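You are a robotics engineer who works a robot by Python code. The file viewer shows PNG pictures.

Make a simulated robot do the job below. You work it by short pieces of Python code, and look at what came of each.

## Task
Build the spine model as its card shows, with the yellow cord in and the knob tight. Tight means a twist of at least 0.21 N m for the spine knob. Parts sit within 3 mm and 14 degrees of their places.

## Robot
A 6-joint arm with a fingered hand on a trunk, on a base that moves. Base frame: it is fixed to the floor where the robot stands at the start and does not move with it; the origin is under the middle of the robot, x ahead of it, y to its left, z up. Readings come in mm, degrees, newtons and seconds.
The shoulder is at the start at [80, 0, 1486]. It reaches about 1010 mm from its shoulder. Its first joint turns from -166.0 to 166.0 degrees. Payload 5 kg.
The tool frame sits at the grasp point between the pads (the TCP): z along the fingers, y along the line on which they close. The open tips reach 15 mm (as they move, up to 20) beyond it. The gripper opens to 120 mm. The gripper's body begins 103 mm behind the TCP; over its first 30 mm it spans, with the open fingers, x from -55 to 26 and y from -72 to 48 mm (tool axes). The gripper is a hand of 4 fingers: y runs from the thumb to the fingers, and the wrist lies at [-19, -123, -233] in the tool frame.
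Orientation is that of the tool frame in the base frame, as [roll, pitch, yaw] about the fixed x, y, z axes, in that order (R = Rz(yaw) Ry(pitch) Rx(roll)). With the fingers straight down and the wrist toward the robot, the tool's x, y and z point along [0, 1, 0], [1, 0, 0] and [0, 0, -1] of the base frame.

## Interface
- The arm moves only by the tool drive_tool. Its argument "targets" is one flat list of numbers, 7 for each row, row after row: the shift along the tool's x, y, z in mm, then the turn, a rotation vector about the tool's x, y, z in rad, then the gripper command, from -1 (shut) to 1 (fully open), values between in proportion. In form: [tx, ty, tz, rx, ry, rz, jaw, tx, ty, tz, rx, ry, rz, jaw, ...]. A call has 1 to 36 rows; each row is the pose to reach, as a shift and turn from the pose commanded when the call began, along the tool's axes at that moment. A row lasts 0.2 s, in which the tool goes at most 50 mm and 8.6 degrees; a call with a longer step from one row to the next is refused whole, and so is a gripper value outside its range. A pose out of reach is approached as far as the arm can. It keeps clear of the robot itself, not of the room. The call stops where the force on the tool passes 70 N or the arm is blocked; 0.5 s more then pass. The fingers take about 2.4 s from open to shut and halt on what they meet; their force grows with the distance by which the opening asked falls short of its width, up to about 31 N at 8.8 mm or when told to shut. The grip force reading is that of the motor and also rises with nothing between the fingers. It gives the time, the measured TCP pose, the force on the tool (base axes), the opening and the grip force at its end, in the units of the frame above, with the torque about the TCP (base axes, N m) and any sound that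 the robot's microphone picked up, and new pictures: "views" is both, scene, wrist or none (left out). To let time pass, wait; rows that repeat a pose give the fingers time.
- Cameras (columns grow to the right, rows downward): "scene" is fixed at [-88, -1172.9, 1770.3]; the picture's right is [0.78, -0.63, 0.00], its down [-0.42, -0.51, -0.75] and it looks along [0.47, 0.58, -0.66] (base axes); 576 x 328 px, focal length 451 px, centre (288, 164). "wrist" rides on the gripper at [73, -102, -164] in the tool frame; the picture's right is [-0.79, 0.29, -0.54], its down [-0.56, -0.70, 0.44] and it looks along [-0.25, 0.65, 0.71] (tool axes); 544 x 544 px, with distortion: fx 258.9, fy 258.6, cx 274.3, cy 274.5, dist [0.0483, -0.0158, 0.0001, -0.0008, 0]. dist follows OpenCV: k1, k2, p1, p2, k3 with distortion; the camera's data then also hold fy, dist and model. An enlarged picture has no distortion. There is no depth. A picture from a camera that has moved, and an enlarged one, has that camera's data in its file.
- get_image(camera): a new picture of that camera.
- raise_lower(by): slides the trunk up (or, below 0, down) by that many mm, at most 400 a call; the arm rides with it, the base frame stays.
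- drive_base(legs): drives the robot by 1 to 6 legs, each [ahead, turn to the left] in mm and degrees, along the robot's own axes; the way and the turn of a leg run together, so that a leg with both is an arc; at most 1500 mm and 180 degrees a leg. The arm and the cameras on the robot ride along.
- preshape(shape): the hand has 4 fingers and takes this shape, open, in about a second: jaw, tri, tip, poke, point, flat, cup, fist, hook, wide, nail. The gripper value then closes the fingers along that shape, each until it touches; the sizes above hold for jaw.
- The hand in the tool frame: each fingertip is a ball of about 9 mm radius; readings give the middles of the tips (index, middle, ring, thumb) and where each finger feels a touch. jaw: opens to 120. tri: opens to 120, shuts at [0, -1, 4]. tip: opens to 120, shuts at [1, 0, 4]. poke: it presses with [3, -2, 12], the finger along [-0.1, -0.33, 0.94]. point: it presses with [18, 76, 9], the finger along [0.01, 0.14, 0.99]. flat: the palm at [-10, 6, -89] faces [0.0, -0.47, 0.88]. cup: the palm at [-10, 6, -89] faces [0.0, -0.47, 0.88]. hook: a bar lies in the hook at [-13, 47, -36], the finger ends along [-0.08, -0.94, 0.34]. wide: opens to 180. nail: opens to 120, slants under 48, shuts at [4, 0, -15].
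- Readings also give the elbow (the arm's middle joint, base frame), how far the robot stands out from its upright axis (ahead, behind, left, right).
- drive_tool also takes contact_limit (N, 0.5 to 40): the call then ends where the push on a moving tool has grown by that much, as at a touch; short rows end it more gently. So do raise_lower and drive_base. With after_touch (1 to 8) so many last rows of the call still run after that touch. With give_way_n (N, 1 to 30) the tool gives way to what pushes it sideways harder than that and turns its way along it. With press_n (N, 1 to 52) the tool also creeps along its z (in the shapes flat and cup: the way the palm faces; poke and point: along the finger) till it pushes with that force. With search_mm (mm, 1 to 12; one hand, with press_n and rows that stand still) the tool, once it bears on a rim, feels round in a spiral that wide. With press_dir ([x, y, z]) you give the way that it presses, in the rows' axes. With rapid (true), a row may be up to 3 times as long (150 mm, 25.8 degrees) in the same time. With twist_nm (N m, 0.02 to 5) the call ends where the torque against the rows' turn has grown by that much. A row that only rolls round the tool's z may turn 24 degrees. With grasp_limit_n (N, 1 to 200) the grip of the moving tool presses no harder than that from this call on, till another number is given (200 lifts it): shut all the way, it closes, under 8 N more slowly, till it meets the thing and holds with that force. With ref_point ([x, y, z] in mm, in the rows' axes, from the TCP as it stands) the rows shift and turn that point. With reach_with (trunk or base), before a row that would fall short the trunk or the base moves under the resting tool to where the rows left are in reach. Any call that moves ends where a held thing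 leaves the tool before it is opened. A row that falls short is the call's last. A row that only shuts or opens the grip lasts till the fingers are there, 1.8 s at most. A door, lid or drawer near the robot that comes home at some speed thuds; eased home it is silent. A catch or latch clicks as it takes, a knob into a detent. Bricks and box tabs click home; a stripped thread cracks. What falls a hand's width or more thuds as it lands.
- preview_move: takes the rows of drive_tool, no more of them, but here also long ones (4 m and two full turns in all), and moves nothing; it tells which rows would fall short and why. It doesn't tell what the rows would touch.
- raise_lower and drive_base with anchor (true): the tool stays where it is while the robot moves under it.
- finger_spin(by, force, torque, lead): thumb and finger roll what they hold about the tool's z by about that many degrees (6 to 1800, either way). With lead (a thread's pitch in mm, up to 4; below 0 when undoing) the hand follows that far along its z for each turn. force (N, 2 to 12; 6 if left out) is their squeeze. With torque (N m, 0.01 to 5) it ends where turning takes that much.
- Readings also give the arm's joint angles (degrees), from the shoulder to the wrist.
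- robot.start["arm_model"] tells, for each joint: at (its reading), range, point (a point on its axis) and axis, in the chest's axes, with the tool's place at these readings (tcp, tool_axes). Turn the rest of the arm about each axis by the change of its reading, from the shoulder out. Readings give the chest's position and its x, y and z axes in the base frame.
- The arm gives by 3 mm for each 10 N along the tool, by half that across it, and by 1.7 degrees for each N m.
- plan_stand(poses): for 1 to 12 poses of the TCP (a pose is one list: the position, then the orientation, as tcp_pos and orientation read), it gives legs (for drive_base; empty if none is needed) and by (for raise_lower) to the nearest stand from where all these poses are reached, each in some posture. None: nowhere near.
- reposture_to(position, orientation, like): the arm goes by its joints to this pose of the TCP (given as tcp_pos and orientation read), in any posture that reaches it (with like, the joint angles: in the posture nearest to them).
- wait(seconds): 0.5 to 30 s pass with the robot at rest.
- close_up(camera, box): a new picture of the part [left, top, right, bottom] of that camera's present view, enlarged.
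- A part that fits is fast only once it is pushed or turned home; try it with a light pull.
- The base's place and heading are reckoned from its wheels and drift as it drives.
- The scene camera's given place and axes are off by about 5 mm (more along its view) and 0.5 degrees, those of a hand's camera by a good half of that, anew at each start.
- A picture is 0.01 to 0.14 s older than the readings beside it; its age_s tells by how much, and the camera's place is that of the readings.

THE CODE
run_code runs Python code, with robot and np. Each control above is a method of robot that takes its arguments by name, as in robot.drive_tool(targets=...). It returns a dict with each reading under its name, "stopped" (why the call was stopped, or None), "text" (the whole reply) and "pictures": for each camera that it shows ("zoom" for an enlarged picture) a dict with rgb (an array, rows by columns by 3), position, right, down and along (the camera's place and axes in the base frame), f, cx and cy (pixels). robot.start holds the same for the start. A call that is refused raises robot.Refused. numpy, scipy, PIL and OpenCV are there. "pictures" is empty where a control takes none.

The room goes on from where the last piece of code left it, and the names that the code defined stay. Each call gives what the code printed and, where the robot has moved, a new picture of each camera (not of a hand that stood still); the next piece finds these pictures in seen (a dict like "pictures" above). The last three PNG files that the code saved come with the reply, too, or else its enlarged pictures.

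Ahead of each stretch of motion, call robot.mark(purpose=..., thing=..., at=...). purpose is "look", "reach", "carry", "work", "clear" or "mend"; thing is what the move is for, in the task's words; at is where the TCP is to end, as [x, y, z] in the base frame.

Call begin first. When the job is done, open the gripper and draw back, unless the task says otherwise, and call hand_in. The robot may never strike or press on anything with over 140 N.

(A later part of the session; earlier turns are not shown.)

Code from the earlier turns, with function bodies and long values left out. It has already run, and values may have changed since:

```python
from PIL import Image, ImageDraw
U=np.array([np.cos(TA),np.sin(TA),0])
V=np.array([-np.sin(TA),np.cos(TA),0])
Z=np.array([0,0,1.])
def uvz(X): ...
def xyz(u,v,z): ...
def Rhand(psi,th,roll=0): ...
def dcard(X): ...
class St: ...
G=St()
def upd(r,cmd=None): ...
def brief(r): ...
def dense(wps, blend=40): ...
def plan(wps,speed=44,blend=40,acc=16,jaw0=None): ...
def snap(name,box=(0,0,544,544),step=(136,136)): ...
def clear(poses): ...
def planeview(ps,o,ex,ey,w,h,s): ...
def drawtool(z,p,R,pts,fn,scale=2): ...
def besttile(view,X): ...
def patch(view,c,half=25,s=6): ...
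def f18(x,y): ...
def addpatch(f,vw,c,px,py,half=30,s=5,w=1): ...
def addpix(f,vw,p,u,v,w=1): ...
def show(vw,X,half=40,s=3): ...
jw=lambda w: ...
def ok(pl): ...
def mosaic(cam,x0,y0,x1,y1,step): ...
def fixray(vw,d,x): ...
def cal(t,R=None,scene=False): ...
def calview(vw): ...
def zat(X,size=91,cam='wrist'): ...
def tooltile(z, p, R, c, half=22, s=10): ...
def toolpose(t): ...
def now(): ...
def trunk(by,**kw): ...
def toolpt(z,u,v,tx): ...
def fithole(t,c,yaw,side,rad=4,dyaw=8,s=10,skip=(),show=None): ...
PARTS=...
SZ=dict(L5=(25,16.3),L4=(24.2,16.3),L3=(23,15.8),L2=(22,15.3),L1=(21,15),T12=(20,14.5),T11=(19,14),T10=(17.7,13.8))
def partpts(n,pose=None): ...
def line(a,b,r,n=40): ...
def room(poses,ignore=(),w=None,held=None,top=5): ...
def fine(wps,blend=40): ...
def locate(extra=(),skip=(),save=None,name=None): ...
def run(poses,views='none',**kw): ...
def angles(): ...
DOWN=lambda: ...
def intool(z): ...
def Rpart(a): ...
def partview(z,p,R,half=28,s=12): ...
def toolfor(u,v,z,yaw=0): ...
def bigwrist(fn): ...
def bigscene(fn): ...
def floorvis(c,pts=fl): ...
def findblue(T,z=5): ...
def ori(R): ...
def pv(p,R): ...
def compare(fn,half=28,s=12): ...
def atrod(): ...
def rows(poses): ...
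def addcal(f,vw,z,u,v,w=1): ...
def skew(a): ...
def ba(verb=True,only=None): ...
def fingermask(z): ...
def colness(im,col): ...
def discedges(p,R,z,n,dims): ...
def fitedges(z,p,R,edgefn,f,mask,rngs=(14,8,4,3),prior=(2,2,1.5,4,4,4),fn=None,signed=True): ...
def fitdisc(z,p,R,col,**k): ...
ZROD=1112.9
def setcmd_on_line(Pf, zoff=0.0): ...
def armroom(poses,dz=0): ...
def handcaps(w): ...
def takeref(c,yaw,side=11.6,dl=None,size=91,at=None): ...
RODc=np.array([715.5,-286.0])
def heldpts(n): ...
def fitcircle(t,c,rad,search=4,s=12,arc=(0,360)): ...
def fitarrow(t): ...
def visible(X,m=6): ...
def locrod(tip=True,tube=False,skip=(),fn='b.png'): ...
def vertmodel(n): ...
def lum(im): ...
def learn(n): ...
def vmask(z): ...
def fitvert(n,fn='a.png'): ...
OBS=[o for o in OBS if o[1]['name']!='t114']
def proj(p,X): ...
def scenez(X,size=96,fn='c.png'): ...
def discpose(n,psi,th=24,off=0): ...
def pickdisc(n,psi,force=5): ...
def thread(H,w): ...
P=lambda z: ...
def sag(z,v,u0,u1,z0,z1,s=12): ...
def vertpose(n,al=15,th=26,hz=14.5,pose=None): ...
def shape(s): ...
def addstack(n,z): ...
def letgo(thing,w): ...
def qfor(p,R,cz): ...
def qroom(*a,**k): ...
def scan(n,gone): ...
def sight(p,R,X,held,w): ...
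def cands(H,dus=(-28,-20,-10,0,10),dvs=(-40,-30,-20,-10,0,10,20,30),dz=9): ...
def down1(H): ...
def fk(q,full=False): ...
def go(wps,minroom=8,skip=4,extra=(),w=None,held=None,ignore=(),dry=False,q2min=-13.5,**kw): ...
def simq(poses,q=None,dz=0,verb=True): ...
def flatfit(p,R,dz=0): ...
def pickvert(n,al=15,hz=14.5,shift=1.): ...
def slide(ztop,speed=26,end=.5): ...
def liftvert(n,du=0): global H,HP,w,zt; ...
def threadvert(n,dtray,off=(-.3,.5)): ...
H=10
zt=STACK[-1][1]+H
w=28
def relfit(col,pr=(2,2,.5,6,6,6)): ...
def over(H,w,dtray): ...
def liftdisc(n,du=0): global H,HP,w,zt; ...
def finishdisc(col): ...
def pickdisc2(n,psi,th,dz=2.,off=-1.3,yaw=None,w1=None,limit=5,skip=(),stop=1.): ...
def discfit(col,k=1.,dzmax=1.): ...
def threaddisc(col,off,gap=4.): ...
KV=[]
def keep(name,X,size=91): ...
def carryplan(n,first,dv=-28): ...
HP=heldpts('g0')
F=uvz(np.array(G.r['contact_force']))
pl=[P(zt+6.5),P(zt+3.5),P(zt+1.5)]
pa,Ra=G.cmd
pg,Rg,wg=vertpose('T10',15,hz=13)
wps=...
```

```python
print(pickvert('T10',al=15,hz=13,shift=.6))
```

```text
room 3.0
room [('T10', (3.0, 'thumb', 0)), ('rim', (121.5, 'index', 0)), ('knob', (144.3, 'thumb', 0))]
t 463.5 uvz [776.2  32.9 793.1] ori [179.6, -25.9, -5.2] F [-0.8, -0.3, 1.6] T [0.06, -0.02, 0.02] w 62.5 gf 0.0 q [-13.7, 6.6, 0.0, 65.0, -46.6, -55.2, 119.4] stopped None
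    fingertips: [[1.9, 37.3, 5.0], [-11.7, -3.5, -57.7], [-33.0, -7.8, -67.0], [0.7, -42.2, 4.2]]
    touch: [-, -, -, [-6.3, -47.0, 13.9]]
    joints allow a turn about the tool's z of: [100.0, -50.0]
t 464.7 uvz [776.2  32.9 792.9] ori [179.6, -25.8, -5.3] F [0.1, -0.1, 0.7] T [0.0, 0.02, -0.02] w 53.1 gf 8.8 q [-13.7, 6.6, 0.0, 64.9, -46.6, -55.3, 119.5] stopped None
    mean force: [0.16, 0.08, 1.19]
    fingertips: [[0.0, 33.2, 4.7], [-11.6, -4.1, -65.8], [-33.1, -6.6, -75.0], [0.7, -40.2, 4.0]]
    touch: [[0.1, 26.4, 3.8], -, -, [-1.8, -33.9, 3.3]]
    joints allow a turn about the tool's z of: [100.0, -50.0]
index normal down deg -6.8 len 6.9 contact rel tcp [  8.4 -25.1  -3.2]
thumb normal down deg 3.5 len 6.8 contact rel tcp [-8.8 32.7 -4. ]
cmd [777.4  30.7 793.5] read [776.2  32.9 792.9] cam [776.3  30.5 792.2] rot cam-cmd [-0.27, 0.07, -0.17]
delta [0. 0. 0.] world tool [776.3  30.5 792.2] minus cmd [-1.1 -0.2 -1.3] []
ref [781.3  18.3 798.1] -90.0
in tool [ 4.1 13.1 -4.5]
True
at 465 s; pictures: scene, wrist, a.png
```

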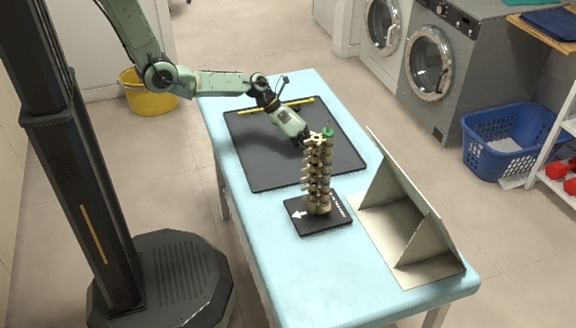

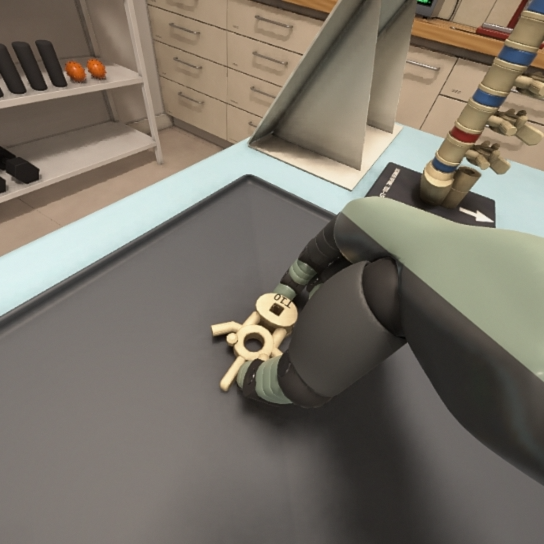

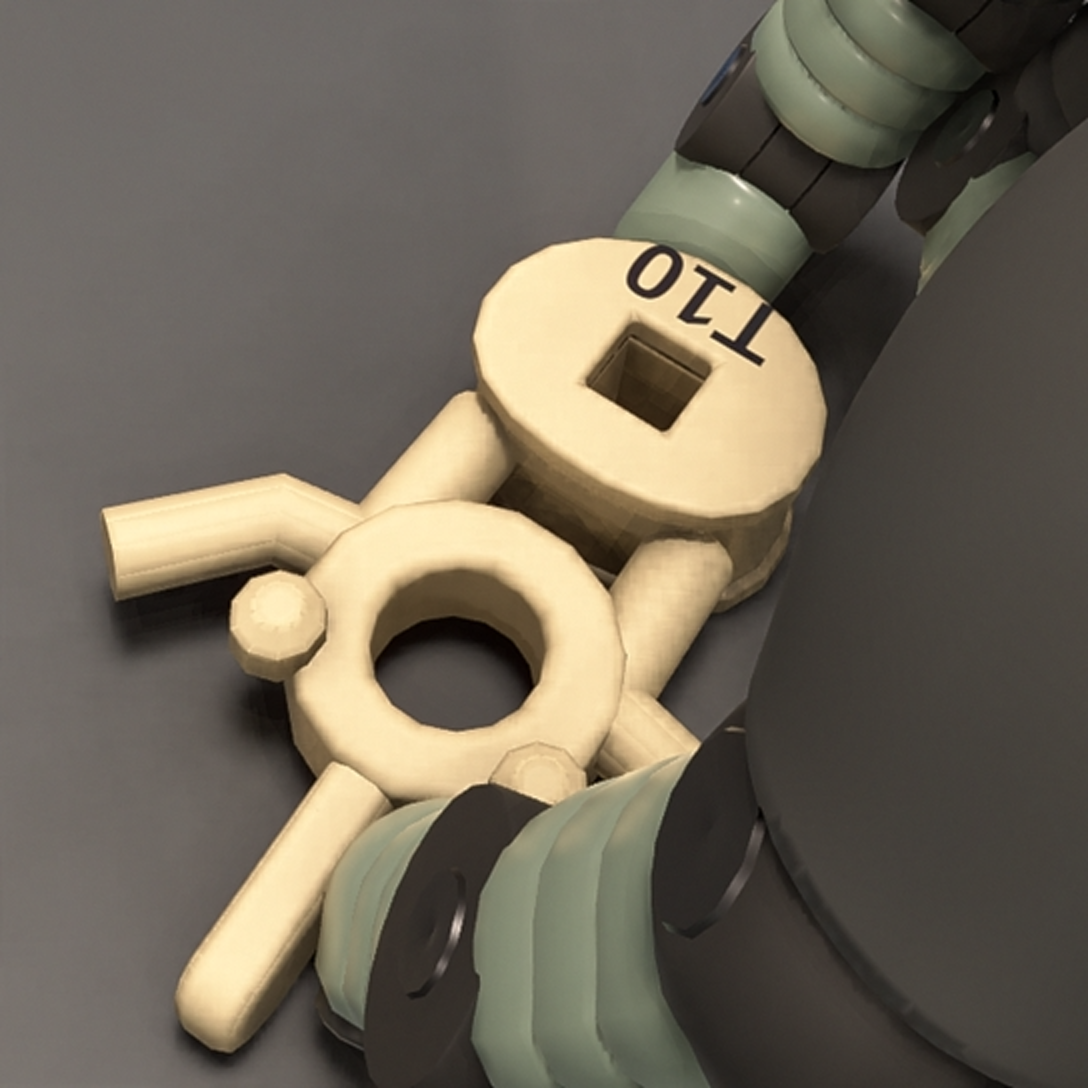

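```python
liftvert('T10');print(H,w,zt,G.hp)
pa,Ra=G.cmd
wps=carryplan('T10',[(xyz(735,0,930),Rhand(20,26),-1,50),(xyz(668,-120,1090),Rhand(52,26),-1,60)])
go(wps,held=HP,w=w,minroom=7,dry=True)
```

```text
t 466.0 uvz [774.3  32.8 834. ] ori [179.6, -25.8, -5.4] F [-0.7, -0.3, 0.0] T [-0.04, 0.01, -0.01] w 53.0 gf 8.8 q [-13.8, 3.9, 0.0, 75.8, -43.1, -61.2, 112.7] stopped None
    fingertips: [[0.0, 33.2, 4.7], [-11.5, -1.6, -69.8], [-32.6, -4.6, -77.8], [-0.4, -39.1, 3.7]]
    touch: [[0.2, 27.7, 5.2], -, -, [-0.4, -33.0, 1.5]]
    joints allow a turn about the tool's z of: [90.0, -50.0]
index normal down deg 4.1 len 5.5 contact rel tcp [  9.4 -26.2  -4.4]
thumb normal down deg -18.1 len 6.5 contact rel tcp [-8.1 32.  -1.7]
cmd [776.3  30.5 834.2] read [774.3  32.8 834. ] cam [774.6  31.6 834. ] rot cam-cmd [-0.38, 0.19, -0.09]
  fit shift [0.01, -0.01, -0.08] turn [-0.5, -0.2, 0.3] n 108 med px 0.1
20.72468652358191 54.6 1098.124686523582 [ 4.1 13.1 -4.4]
rows 18 ikerr 0.0001 maxstep 16.0 min [ -12.8  -10.7    0.    72.5  -41.7 -112.3  -40.5] max [ 54.6  39.3   0.  128.6  48.7 -61.3 110. ] end [  53.2   39.3    0.    72.5   47.9 -111.1  -40.5]
arm room [('stack', (193, 17)), ('rod', (197, 17)), ('rim', (206, 0))]
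room [('rod', (11.2, 'held', 49)), ('stack', (45.0, 'held', 49)), ('card', (136.1, 'index', 49)), ('rim', (143.8, 'ring', 0)), ('knob', (164.1, 'held', 0))]
dry ok
at 466 s; pictures: scene, wrist, b.png, c.png
```

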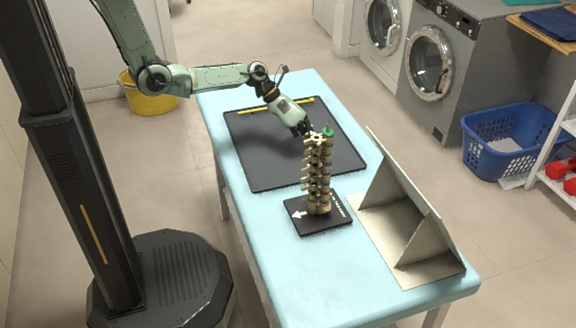

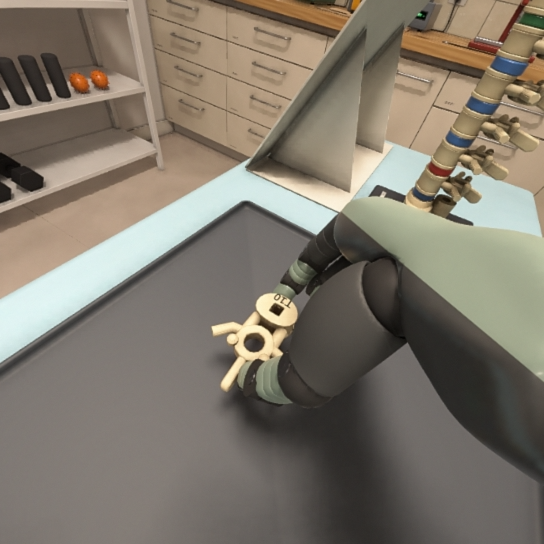

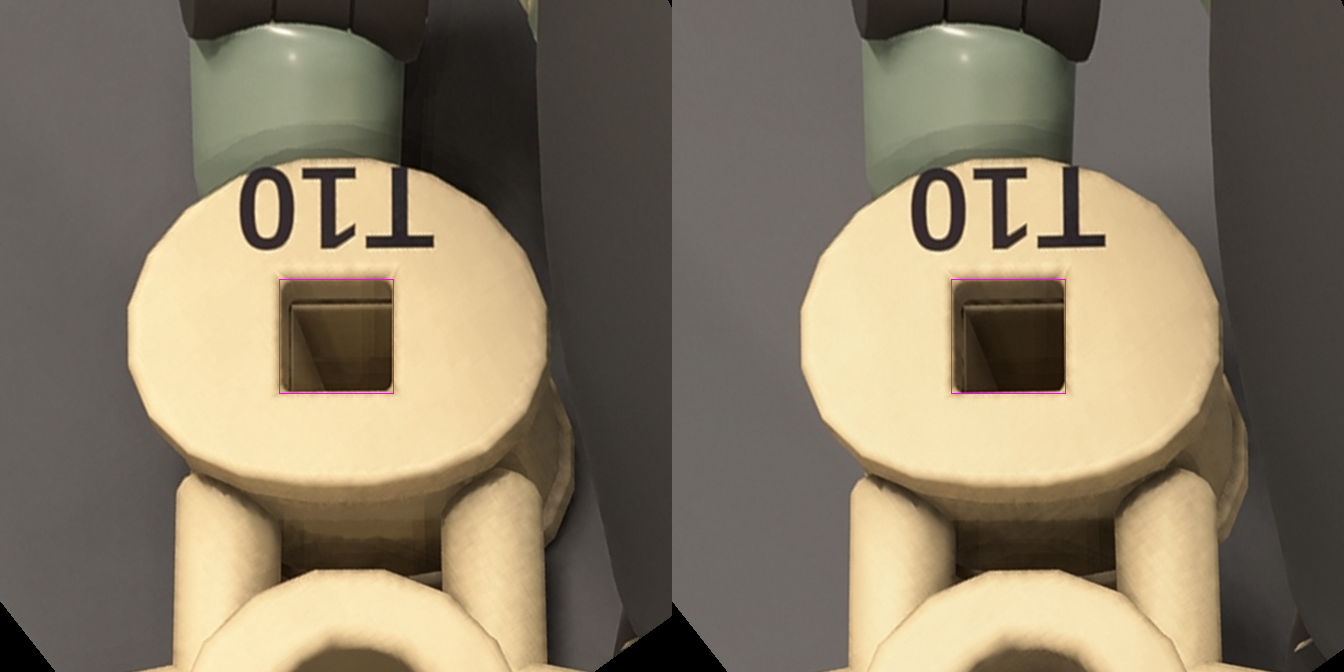

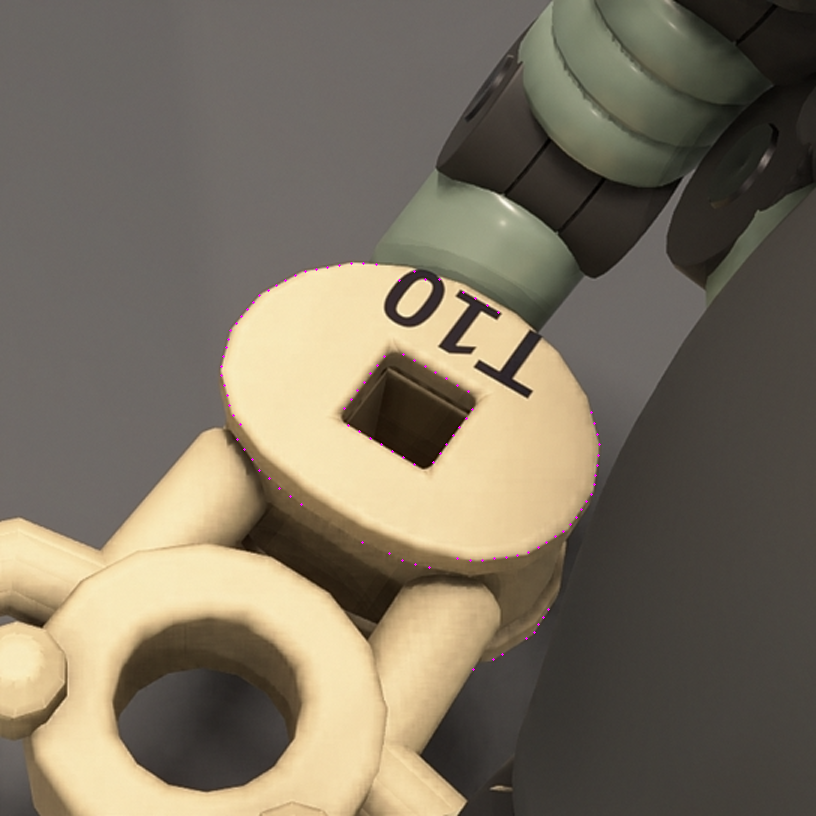

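```python
if go(wps,held=HP,w=w,minroom=7):
    atrod();G.hp,G.hR=fitvert('T10');locrod(fn='c.png');print(G.hp)
```

```text
rows 18 ikerr 0.0001 maxstep 16.0 min [ -12.8  -10.7    0.    72.5  -41.7 -112.3  -40.5] max [ 54.6  39.3   0.  128.6  48.7 -61.3 110. ] end [  53.2   39.3    0.    72.5   47.9 -111.1  -40.5]
arm room [('stack', (193, 17)), ('rod', (197, 17)), ('rim', (206, 0))]
room [('rod', (11.2, 'held', 49)), ('stack', (45.0, 'held', 49)), ('card', (136.1, 'index', 49)), ('rim', (143.8, 'ring', 0)), ('knob', (164.1, 'held', 0))]
t 470.2 uvz [ 699.9 -314.8 1138.3] ori [179.9, -26.2, 84.4] F [-0.4, 0.8, -0.2] T [0.04, 0.0, 0.03] w 52.7 gf 8.8 q [53.0, 38.9, 0.0, 73.5, 47.8, -111.5, -40.1] stopped None
    fingertips: [[0.0, 33.2, 4.7], [-11.5, -1.6, -69.8], [-32.6, -4.6, -77.8], [-0.1, -39.3, 4.1]]
    touch: [[-0.2, 27.8, 4.6], -, -, [-0.4, -32.7, 1.8]]
    joints allow a turn about the tool's z of: [70.0, -20.0]
index normal down deg 0.1 len 5.4 contact rel tcp [26.4  8.8 -4.2]
thumb normal down deg -16.1 len 7.0 contact rel tcp [-31.7  -7.9  -1.8]
cmd [ 702.3 -318.9 1137.3] read [ 699.9 -314.8 1138.3] cam [ 701.5 -316.3 1138.9] rot cam-cmd [-0.22, 0.15, 0.19]
pred tip px [381.8 553.1]
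  fit shift [0.22, 0.21, -0.58] turn [-0.5, -0.0, 0.9] n 87 med px 0.16
cmd [ 702.3 -318.9 1137.3] read [ 699.9 -314.8 1138.3] cam [ 701.5 -316.3 1138.9] rot cam-cmd [-0.22, 0.15, 0.19]
delta [0. 0. 0.] world tool [ 701.5 -316.3 1138.9] minus cmd [-0.7  2.6  1.6] []
ROD delta [ 0.2 -0.5 -0.7] world tool [ 701.7 -316.8 1138.2] minus cmd [-0.6  2.1  0.9] [('arrow', 0.7), ('tip', 0.03)]
[ 4.  13.3 -3.9]
at 470 s; pictures: scene, wrist, b.png, a.png, c.png
```

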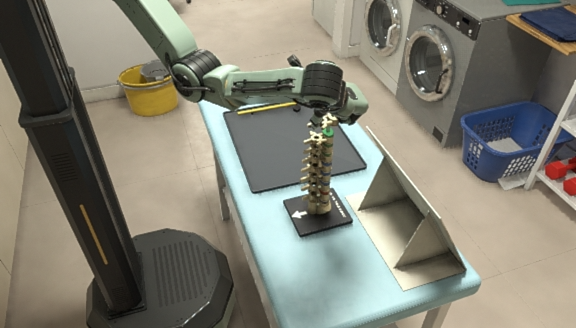

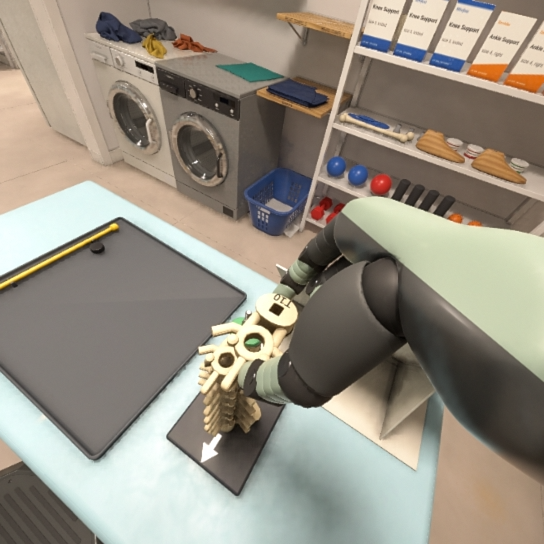

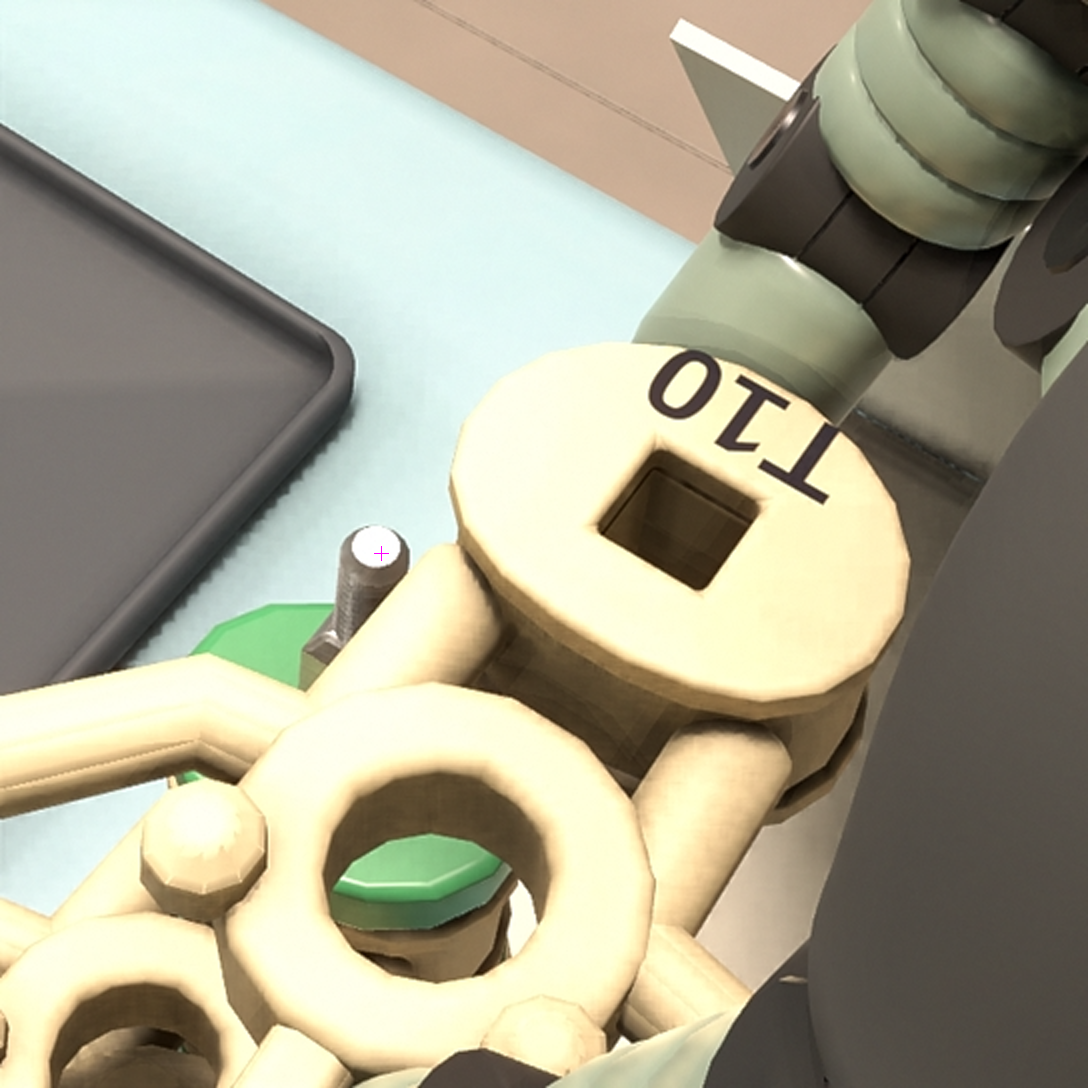

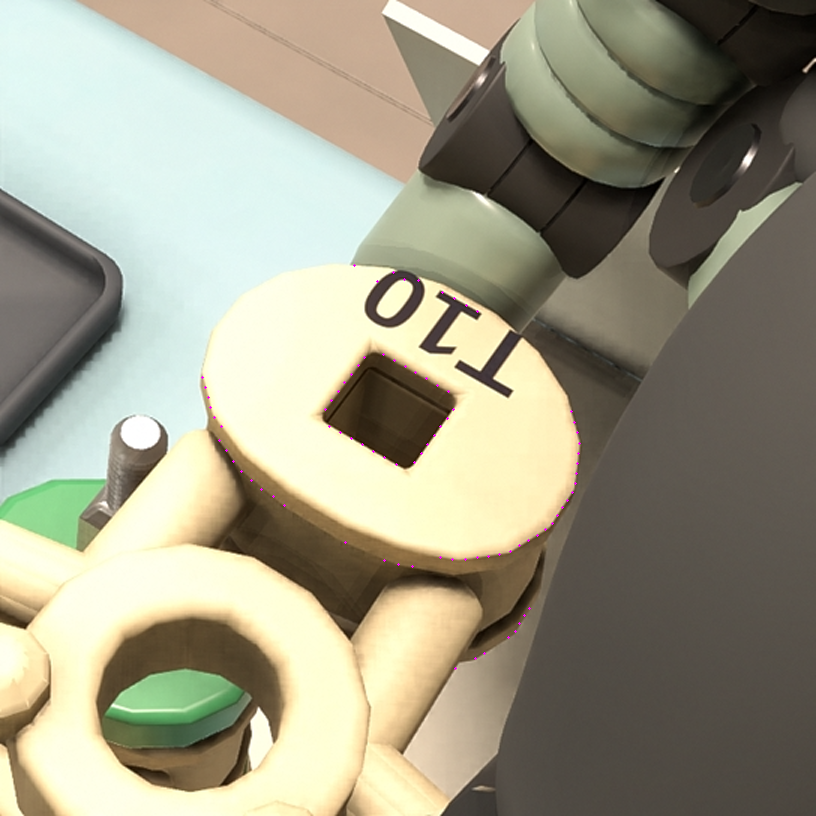

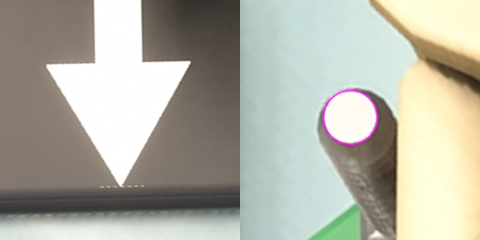

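```python
d_tip=G.dl.copy();wp0=G.wp.copy()
locrod(tip=False,fn=None);d_arrow=G.dl.copy();G.wp=wp0;G.dl=d_tip
G.off=np.array([-.3,.5]);e=over(H,w,d_tip)
wpA=G.wp.copy();locrod(tip=False,fn=None);wpB=G.wp+d_tip-d_arrow;print(uvz(wpA),uvz(wpB));G.wp=(wpA+wpB)/2
scenez(xyz(*RODc,1110),96,'c.png')
```

```text
cmd [ 702.3 -318.9 1137.3] read [ 699.9 -314.8 1138.3] cam [ 701.5 -316.3 1138.9] rot cam-cmd [-0.22, 0.15, 0.19]
delta [0. 0. 0.] world tool [ 701.5 -316.3 1138.9] minus cmd [-0.7  2.6  1.6] []
ROD delta [-0.   0.1  0. ] world tool [ 701.5 -316.2 1138.9] minus cmd [-0.7  2.7  1.6] [('arrow', 0.0)]
tilt of hand 26.3
room [('rod', (8.9, 'index', 0)), ('stack', (10.1, 'index', 0))]
t 471.4 uvz [ 702.7 -290.4 1131.1] ori [179.7, -26.4, 83.9] F [-0.3, -0.5, 0.2] T [-0.01, -0.03, 0.01] w 52.7 gf 9.0 q [51.6, 35.5, 0.0, 78.7, 48.4, -111.3, -37.2] stopped None
    fingertips: [[0.0, 33.2, 4.7], [-11.5, -1.6, -69.8], [-32.6, -4.6, -77.8], [-0.1, -39.3, 4.1]]
    touch: [[0.4, 26.7, 5.2], -, -, [0.2, -32.9, 0.4]]
    joints allow a turn about the tool's z of: [70.0, -20.0]
cmd [ 702.7 -290.5 1131.8] read [ 702.7 -290.4 1131.1] cam [ 701.9 -289.8 1132.2] rot cam-cmd [0.07, 0.27, 0.21]
delta [0. 0. 0.] world tool [ 701.9 -289.8 1132.2] minus cmd [-0.8  0.7  0.4] []
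hole bottom minus tip [-1.   0.8  3.1] part rot [0.1 0.3 0.2]
cmd [ 702.7 -290.5 1131.8] read [ 702.7 -290.4 1131.1] cam [ 701.9 -289.8 1132.2] rot cam-cmd [0.07, 0.27, 0.21]
delta [0. 0. 0.] world tool [ 701.9 -289.8 1132.2] minus cmd [-0.8  0.7  0.4] []
ROD delta [ 1.3 -1.1 -0. ] world tool [ 703.3 -290.9 1132.1] minus cmd [ 0.5 -0.4  0.4] [('arrow', 0.07)]
[ 702.1 -290.3 1131.4] [ 703.4 -291.5 1131.4]
at 471 s; pictures: scene, wrist, c.png
```

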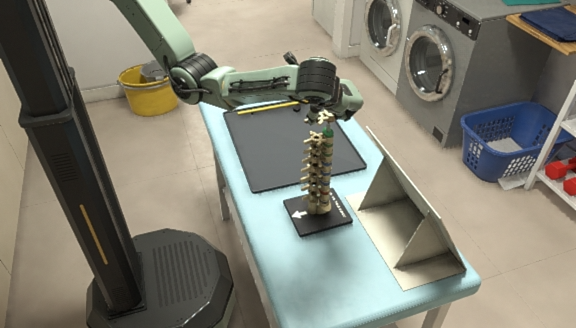

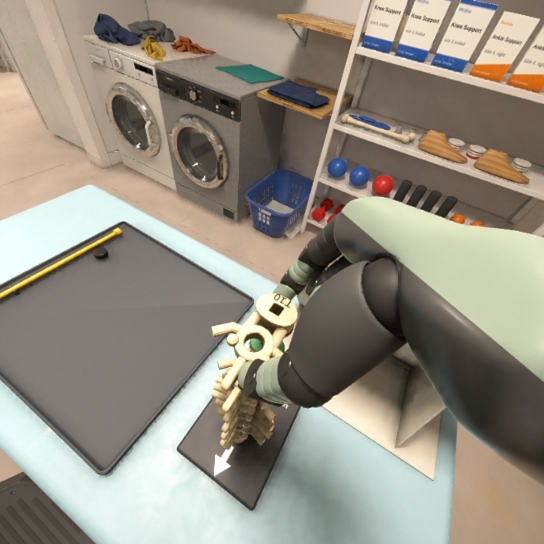

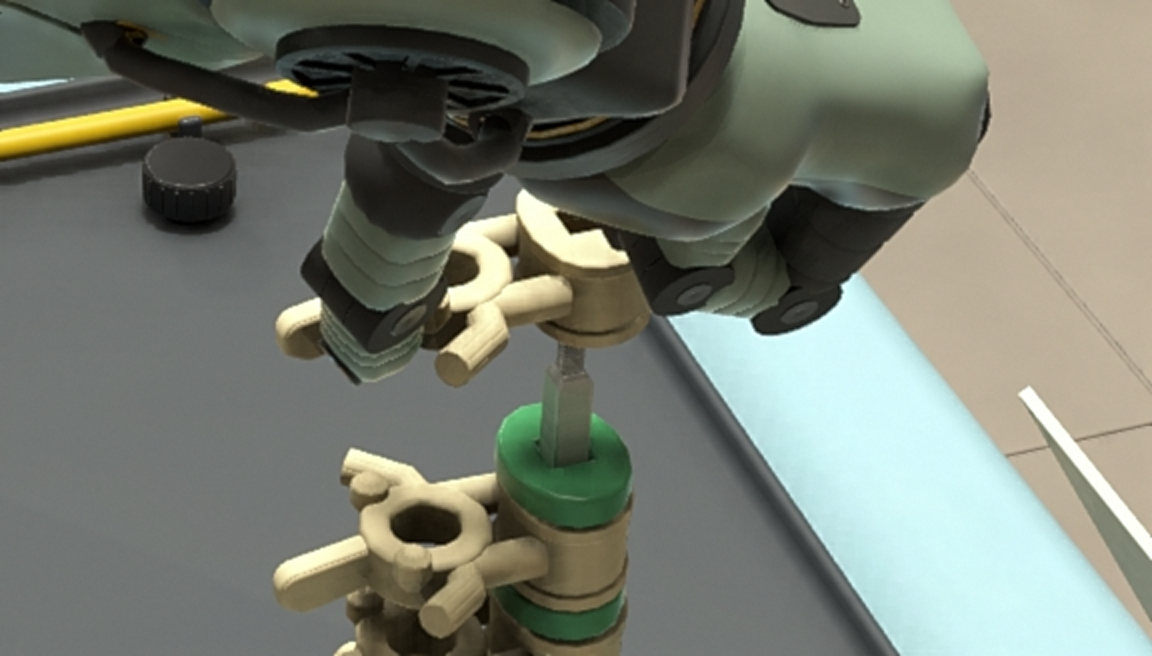

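```python
G.off=np.array([-.1,.5])
r=run([P(z) for z in np.linspace(ZROD+H+3.5,zt+.8,8)[1:]],contact_limit=4);angles();compare('a.png')
print(r['text'][:300]);p,R=fitvert('T10','b.png');print(p,G.hp);print('top',uvz(G.tp+G.tR@p),zt)
scenez(xyz(*RODc,1090),96,'c.png')
```

```text
t 473.4 uvz [ 704.  -289.  1093.3] ori [179.8, -26.5, 83.9] F [0.0, 1.0, 1.3] T [-0.01, 0.02, 0.0] w 52.7 gf 9.1 q [51.6, 34.0, 0.0, 74.5, 47.0, -107.5, -41.6] stopped None
    fingertips: [[0.0, 33.2, 4.7], [-11.5, -1.6, -69.8], [-32.6, -4.6, -77.8], [-0.1, -39.3, 4.1]]
    touch: [[0.0, 27.2, 4.9], -, -, [0.9, -32.7, 1.2]]
    joints allow a turn about the tool's z of: [90.0, -30.0]
index normal down deg 1.9 len 6.0 contact rel tcp [25.9  8.8 -4.3]
thumb normal down deg -24.9 len 7.3 contact rel tcp [-32.   -6.7  -0.8]
cmd [ 702.9 -290.5 1093.6] read [ 704.  -289.  1093.3] cam [ 702.7 -290.7 1094.3] rot cam-cmd [0.02, 0.18, 0.3]
time_s: 473.4
tcp_pos: [560.0, -515.3, 1093.3]
orientation: [179.8, -26.5, 83.9]
contact_force: [0.0, 1.0, 1.3]
ft_torque: [-0.01, 0.02, 0.0]
width: 52.7
gripper_force: 9.1
shape: tip
fingertips: [[0.0, 33.2, 4.7], [-11.5, -1.6, -69.8], [-32.6, -4.6, -77.8], [-0.1, -39.3, 4.1]]
touch: [[0.0, 27.2, 4
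  fit shift [0.13, 0.19, -0.46] turn [0.2, 0.1, 0.5] n 104 med px 0.2
[ 4.1 13.3 -4. ] [ 4.  13.3 -3.9]
top [ 715.1 -285.6 1099.7] 1098.124686523582
at 473 s; pictures: scene, wrist, a.png, b.png, c.png
```

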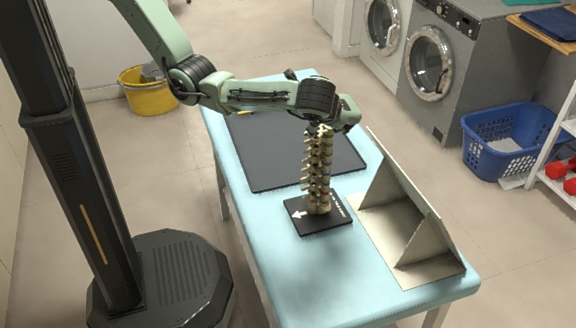

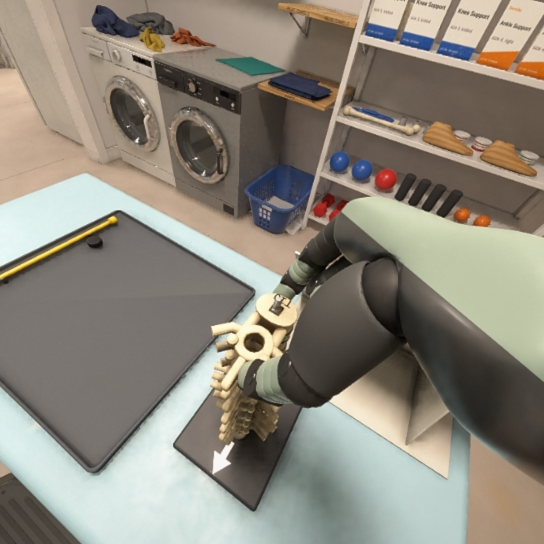

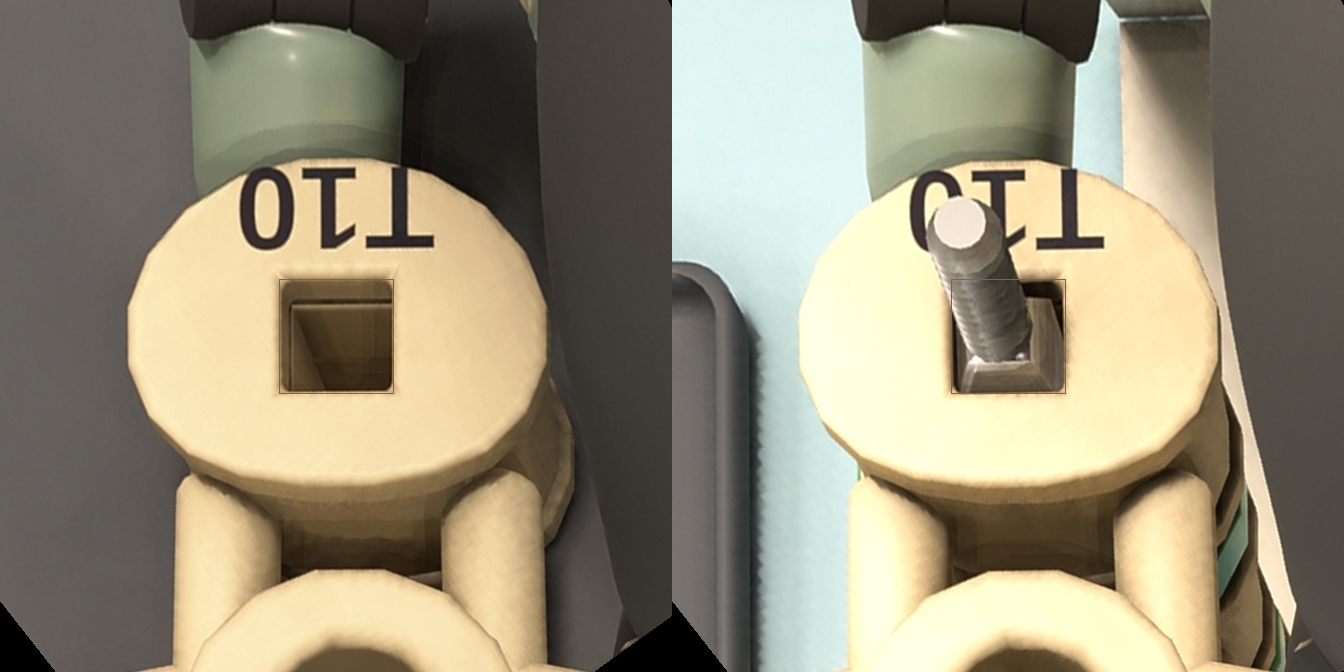

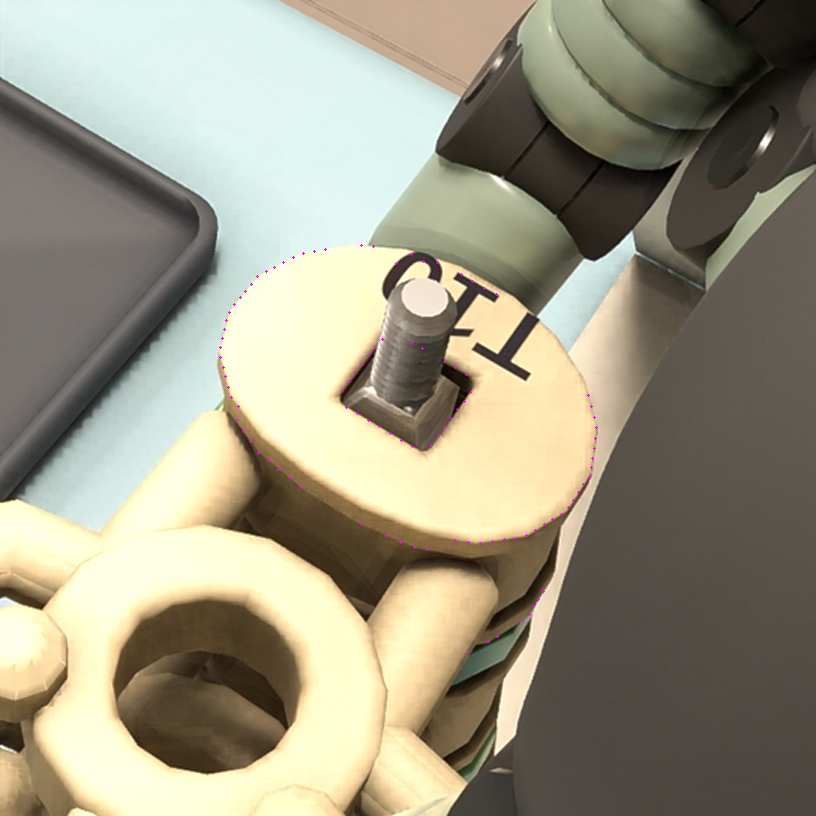

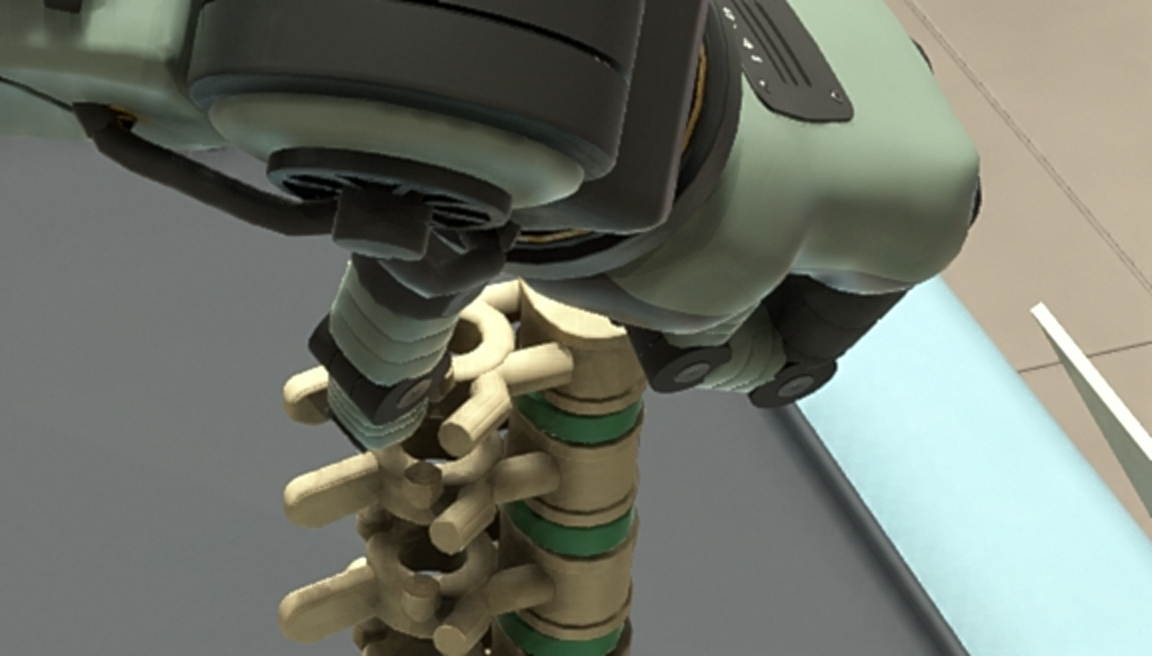

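```python
print([(k if isinstance(k,str) else type(k)) for k in (KV if not isinstance(KV,dict) else KV.keys())][:10])
zs=[zat(xyz(890,270,790),60),zat(xyz(820,250,790),60),zat(xyz(648,271,790),60),zat(xyz(600,271,790),60)]
Image.fromarray(np.vstack([np.hstack([z['rgb'] for z in zs[:2]]),np.hstack([z['rgb'] for z in zs[2:]])])).save('a.png')
for n,X in (('bead',xyz(890,270,790)),('knob',xyz(817,235,790)),('fork_near',xyz(648,271,790)),('tip',xyz(600,271,790))): keep(n,X,91)
print(len(KV))
```

```text
[<class 'tuple'>, <class 'tuple'>]
6
at 473 s; pictures: a.png
```

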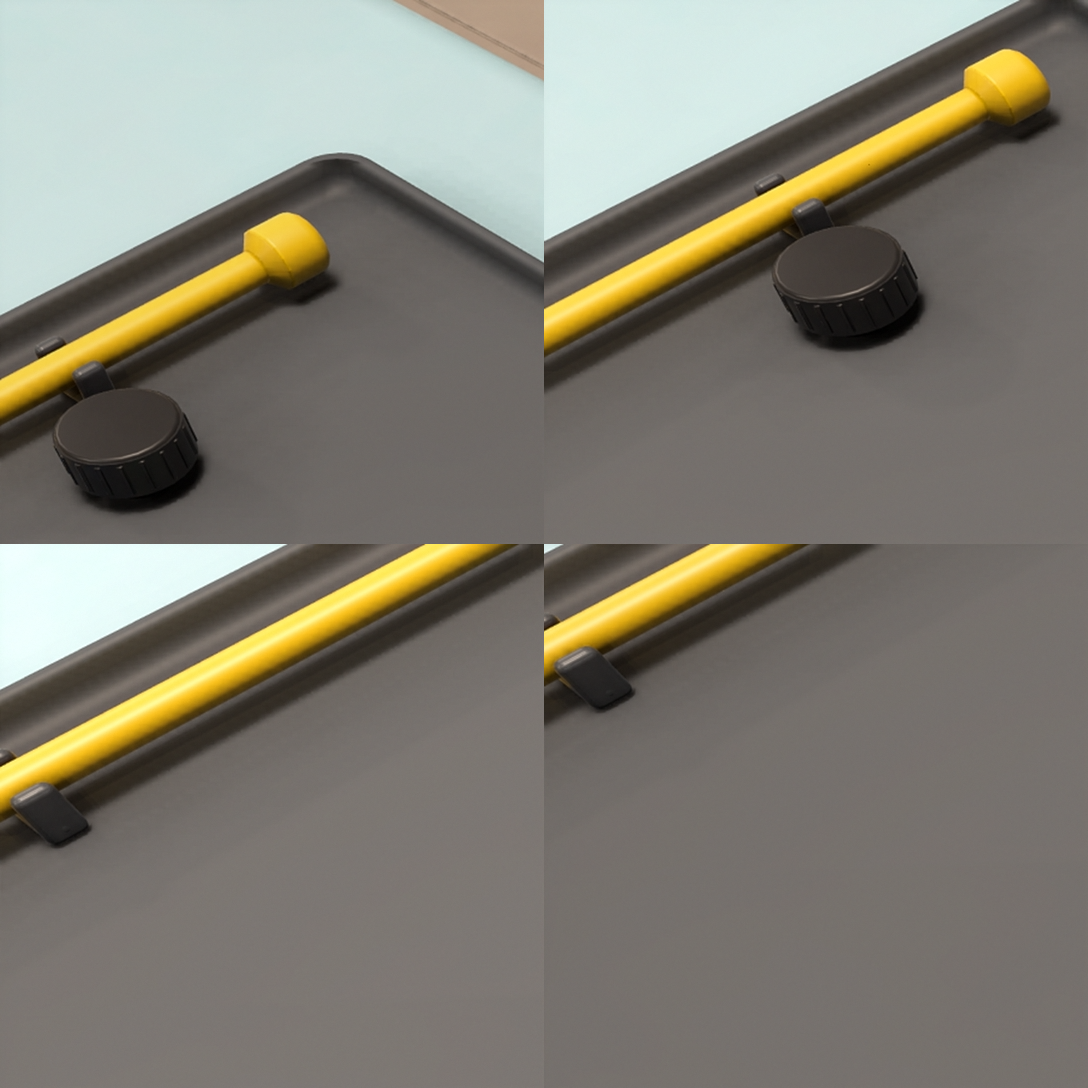

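```python
print([(n,uvz(z['position']),round(z['f'])) for n,z in KV])
Image.fromarray(np.hstack([KV[0][1]['rgb'],KV[1][1]['rgb']])).save('a.png')
Image.fromarray(np.hstack([KV[2][1]['rgb'],KV[4][1]['rgb']])).save('b.png')
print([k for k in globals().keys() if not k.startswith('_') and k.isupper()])
vs={}
for n,vw,d,k in OBS: vs[vw['name']]=vw
print([(k,uvz(v['full']['position']).round().tolist()) for k,v in vs.items() if 'full' in v])
```

```text
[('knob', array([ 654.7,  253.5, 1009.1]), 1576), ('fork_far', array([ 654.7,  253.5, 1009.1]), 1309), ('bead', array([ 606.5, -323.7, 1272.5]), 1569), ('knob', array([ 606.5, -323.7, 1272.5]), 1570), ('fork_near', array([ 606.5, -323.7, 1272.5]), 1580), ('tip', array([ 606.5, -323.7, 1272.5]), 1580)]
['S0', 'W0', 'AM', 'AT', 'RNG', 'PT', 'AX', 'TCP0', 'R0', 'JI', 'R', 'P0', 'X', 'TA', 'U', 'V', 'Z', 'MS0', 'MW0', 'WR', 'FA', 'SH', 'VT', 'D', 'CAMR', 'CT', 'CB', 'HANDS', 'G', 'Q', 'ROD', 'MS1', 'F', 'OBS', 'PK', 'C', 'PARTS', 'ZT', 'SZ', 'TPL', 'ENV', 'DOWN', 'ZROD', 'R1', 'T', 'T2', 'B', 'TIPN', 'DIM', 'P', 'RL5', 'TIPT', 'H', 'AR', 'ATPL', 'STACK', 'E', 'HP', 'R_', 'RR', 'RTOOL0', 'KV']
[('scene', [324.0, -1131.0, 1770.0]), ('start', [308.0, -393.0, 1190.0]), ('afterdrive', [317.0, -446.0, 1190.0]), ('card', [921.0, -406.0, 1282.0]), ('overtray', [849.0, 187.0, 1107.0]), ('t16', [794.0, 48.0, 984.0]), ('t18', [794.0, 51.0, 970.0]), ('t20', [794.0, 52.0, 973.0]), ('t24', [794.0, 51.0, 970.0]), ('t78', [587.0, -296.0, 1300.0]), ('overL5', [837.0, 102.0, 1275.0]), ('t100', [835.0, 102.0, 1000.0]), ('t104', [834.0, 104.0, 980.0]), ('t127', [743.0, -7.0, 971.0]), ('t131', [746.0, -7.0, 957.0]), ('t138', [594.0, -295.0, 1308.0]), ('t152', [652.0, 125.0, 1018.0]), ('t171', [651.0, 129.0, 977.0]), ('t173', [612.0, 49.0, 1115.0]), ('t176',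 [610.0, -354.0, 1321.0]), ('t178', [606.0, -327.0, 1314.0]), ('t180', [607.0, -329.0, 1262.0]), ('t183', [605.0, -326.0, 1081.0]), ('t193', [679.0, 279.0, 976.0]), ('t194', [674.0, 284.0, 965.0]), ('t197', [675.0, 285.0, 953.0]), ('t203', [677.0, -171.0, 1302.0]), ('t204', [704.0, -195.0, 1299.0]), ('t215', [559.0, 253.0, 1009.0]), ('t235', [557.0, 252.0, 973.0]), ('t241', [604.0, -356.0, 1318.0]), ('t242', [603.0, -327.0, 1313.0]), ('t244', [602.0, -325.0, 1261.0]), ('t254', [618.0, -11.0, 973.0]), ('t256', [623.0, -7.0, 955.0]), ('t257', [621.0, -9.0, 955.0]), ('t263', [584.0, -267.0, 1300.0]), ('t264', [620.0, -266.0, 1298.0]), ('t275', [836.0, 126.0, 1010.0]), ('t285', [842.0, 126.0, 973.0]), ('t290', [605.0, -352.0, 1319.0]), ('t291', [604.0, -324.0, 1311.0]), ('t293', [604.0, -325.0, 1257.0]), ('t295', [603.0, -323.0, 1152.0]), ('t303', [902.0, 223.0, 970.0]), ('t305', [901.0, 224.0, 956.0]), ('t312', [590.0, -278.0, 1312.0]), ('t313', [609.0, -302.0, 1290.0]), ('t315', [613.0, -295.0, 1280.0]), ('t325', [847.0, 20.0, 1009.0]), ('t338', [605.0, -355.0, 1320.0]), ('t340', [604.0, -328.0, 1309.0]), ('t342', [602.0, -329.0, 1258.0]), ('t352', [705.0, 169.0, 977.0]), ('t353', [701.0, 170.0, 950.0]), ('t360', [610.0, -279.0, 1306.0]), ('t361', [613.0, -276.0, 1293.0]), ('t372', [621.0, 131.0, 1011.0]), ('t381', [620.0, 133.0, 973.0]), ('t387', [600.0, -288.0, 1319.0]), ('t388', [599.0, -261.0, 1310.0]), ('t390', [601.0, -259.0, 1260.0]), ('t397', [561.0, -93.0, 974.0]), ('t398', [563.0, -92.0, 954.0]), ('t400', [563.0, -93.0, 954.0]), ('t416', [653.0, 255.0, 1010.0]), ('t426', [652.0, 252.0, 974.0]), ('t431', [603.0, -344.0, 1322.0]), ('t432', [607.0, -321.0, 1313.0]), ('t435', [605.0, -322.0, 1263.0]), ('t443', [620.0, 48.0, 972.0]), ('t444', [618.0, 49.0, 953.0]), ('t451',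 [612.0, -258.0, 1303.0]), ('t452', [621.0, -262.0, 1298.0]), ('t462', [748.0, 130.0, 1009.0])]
at 473 s; pictures: a.png, b.png
```

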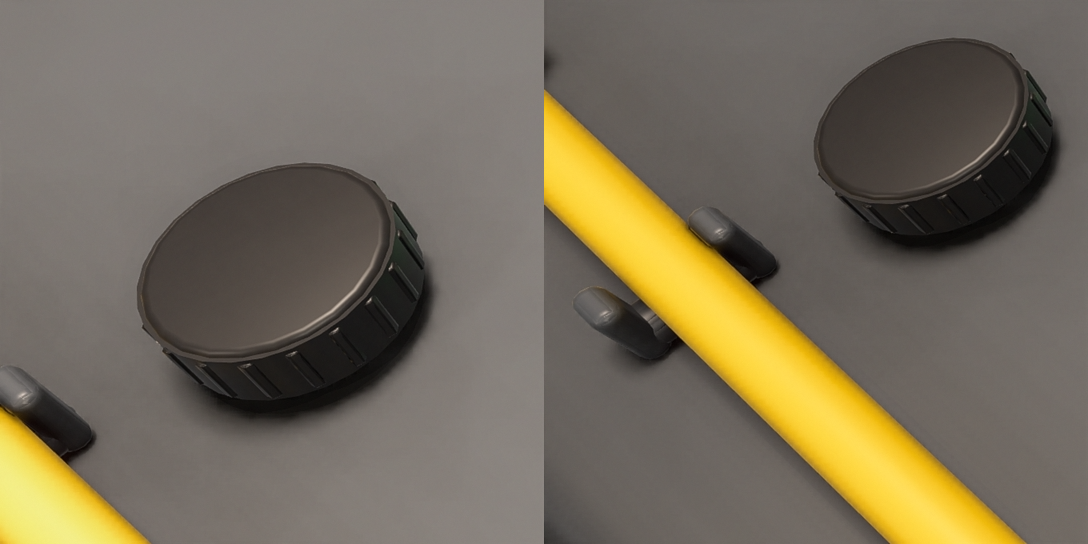

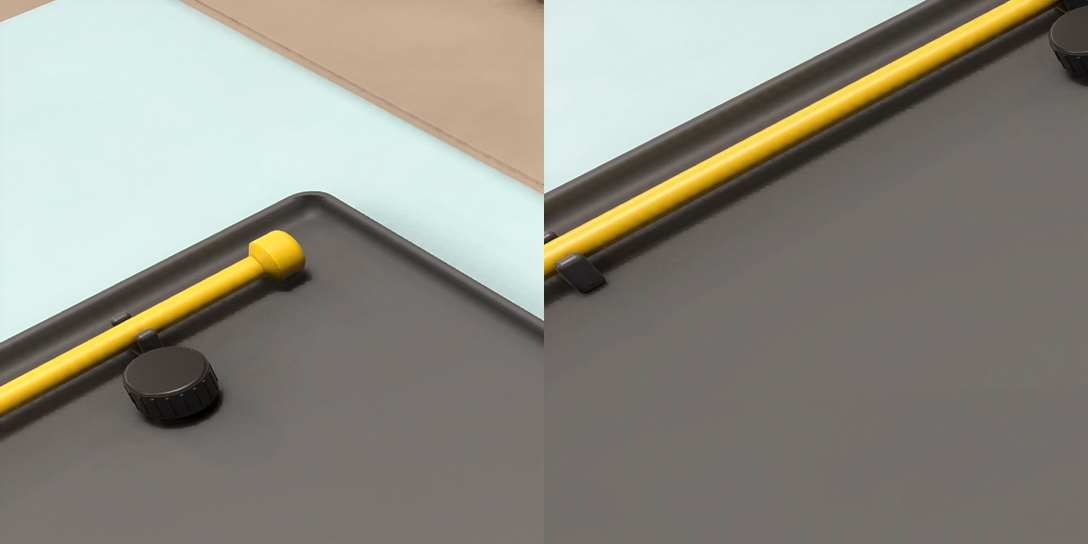

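```python
names=['overtray','t193','t215','t303','t416','overL5']
Image.fromarray(np.vstack([np.hstack([vs[n]['full']['rgb'] for n in names[:3]]),np.hstack([vs[n]['full']['rgb'] for n in names[3:]])])).save('a.png')
```

```text
at 473 s; pictures: a.png
```

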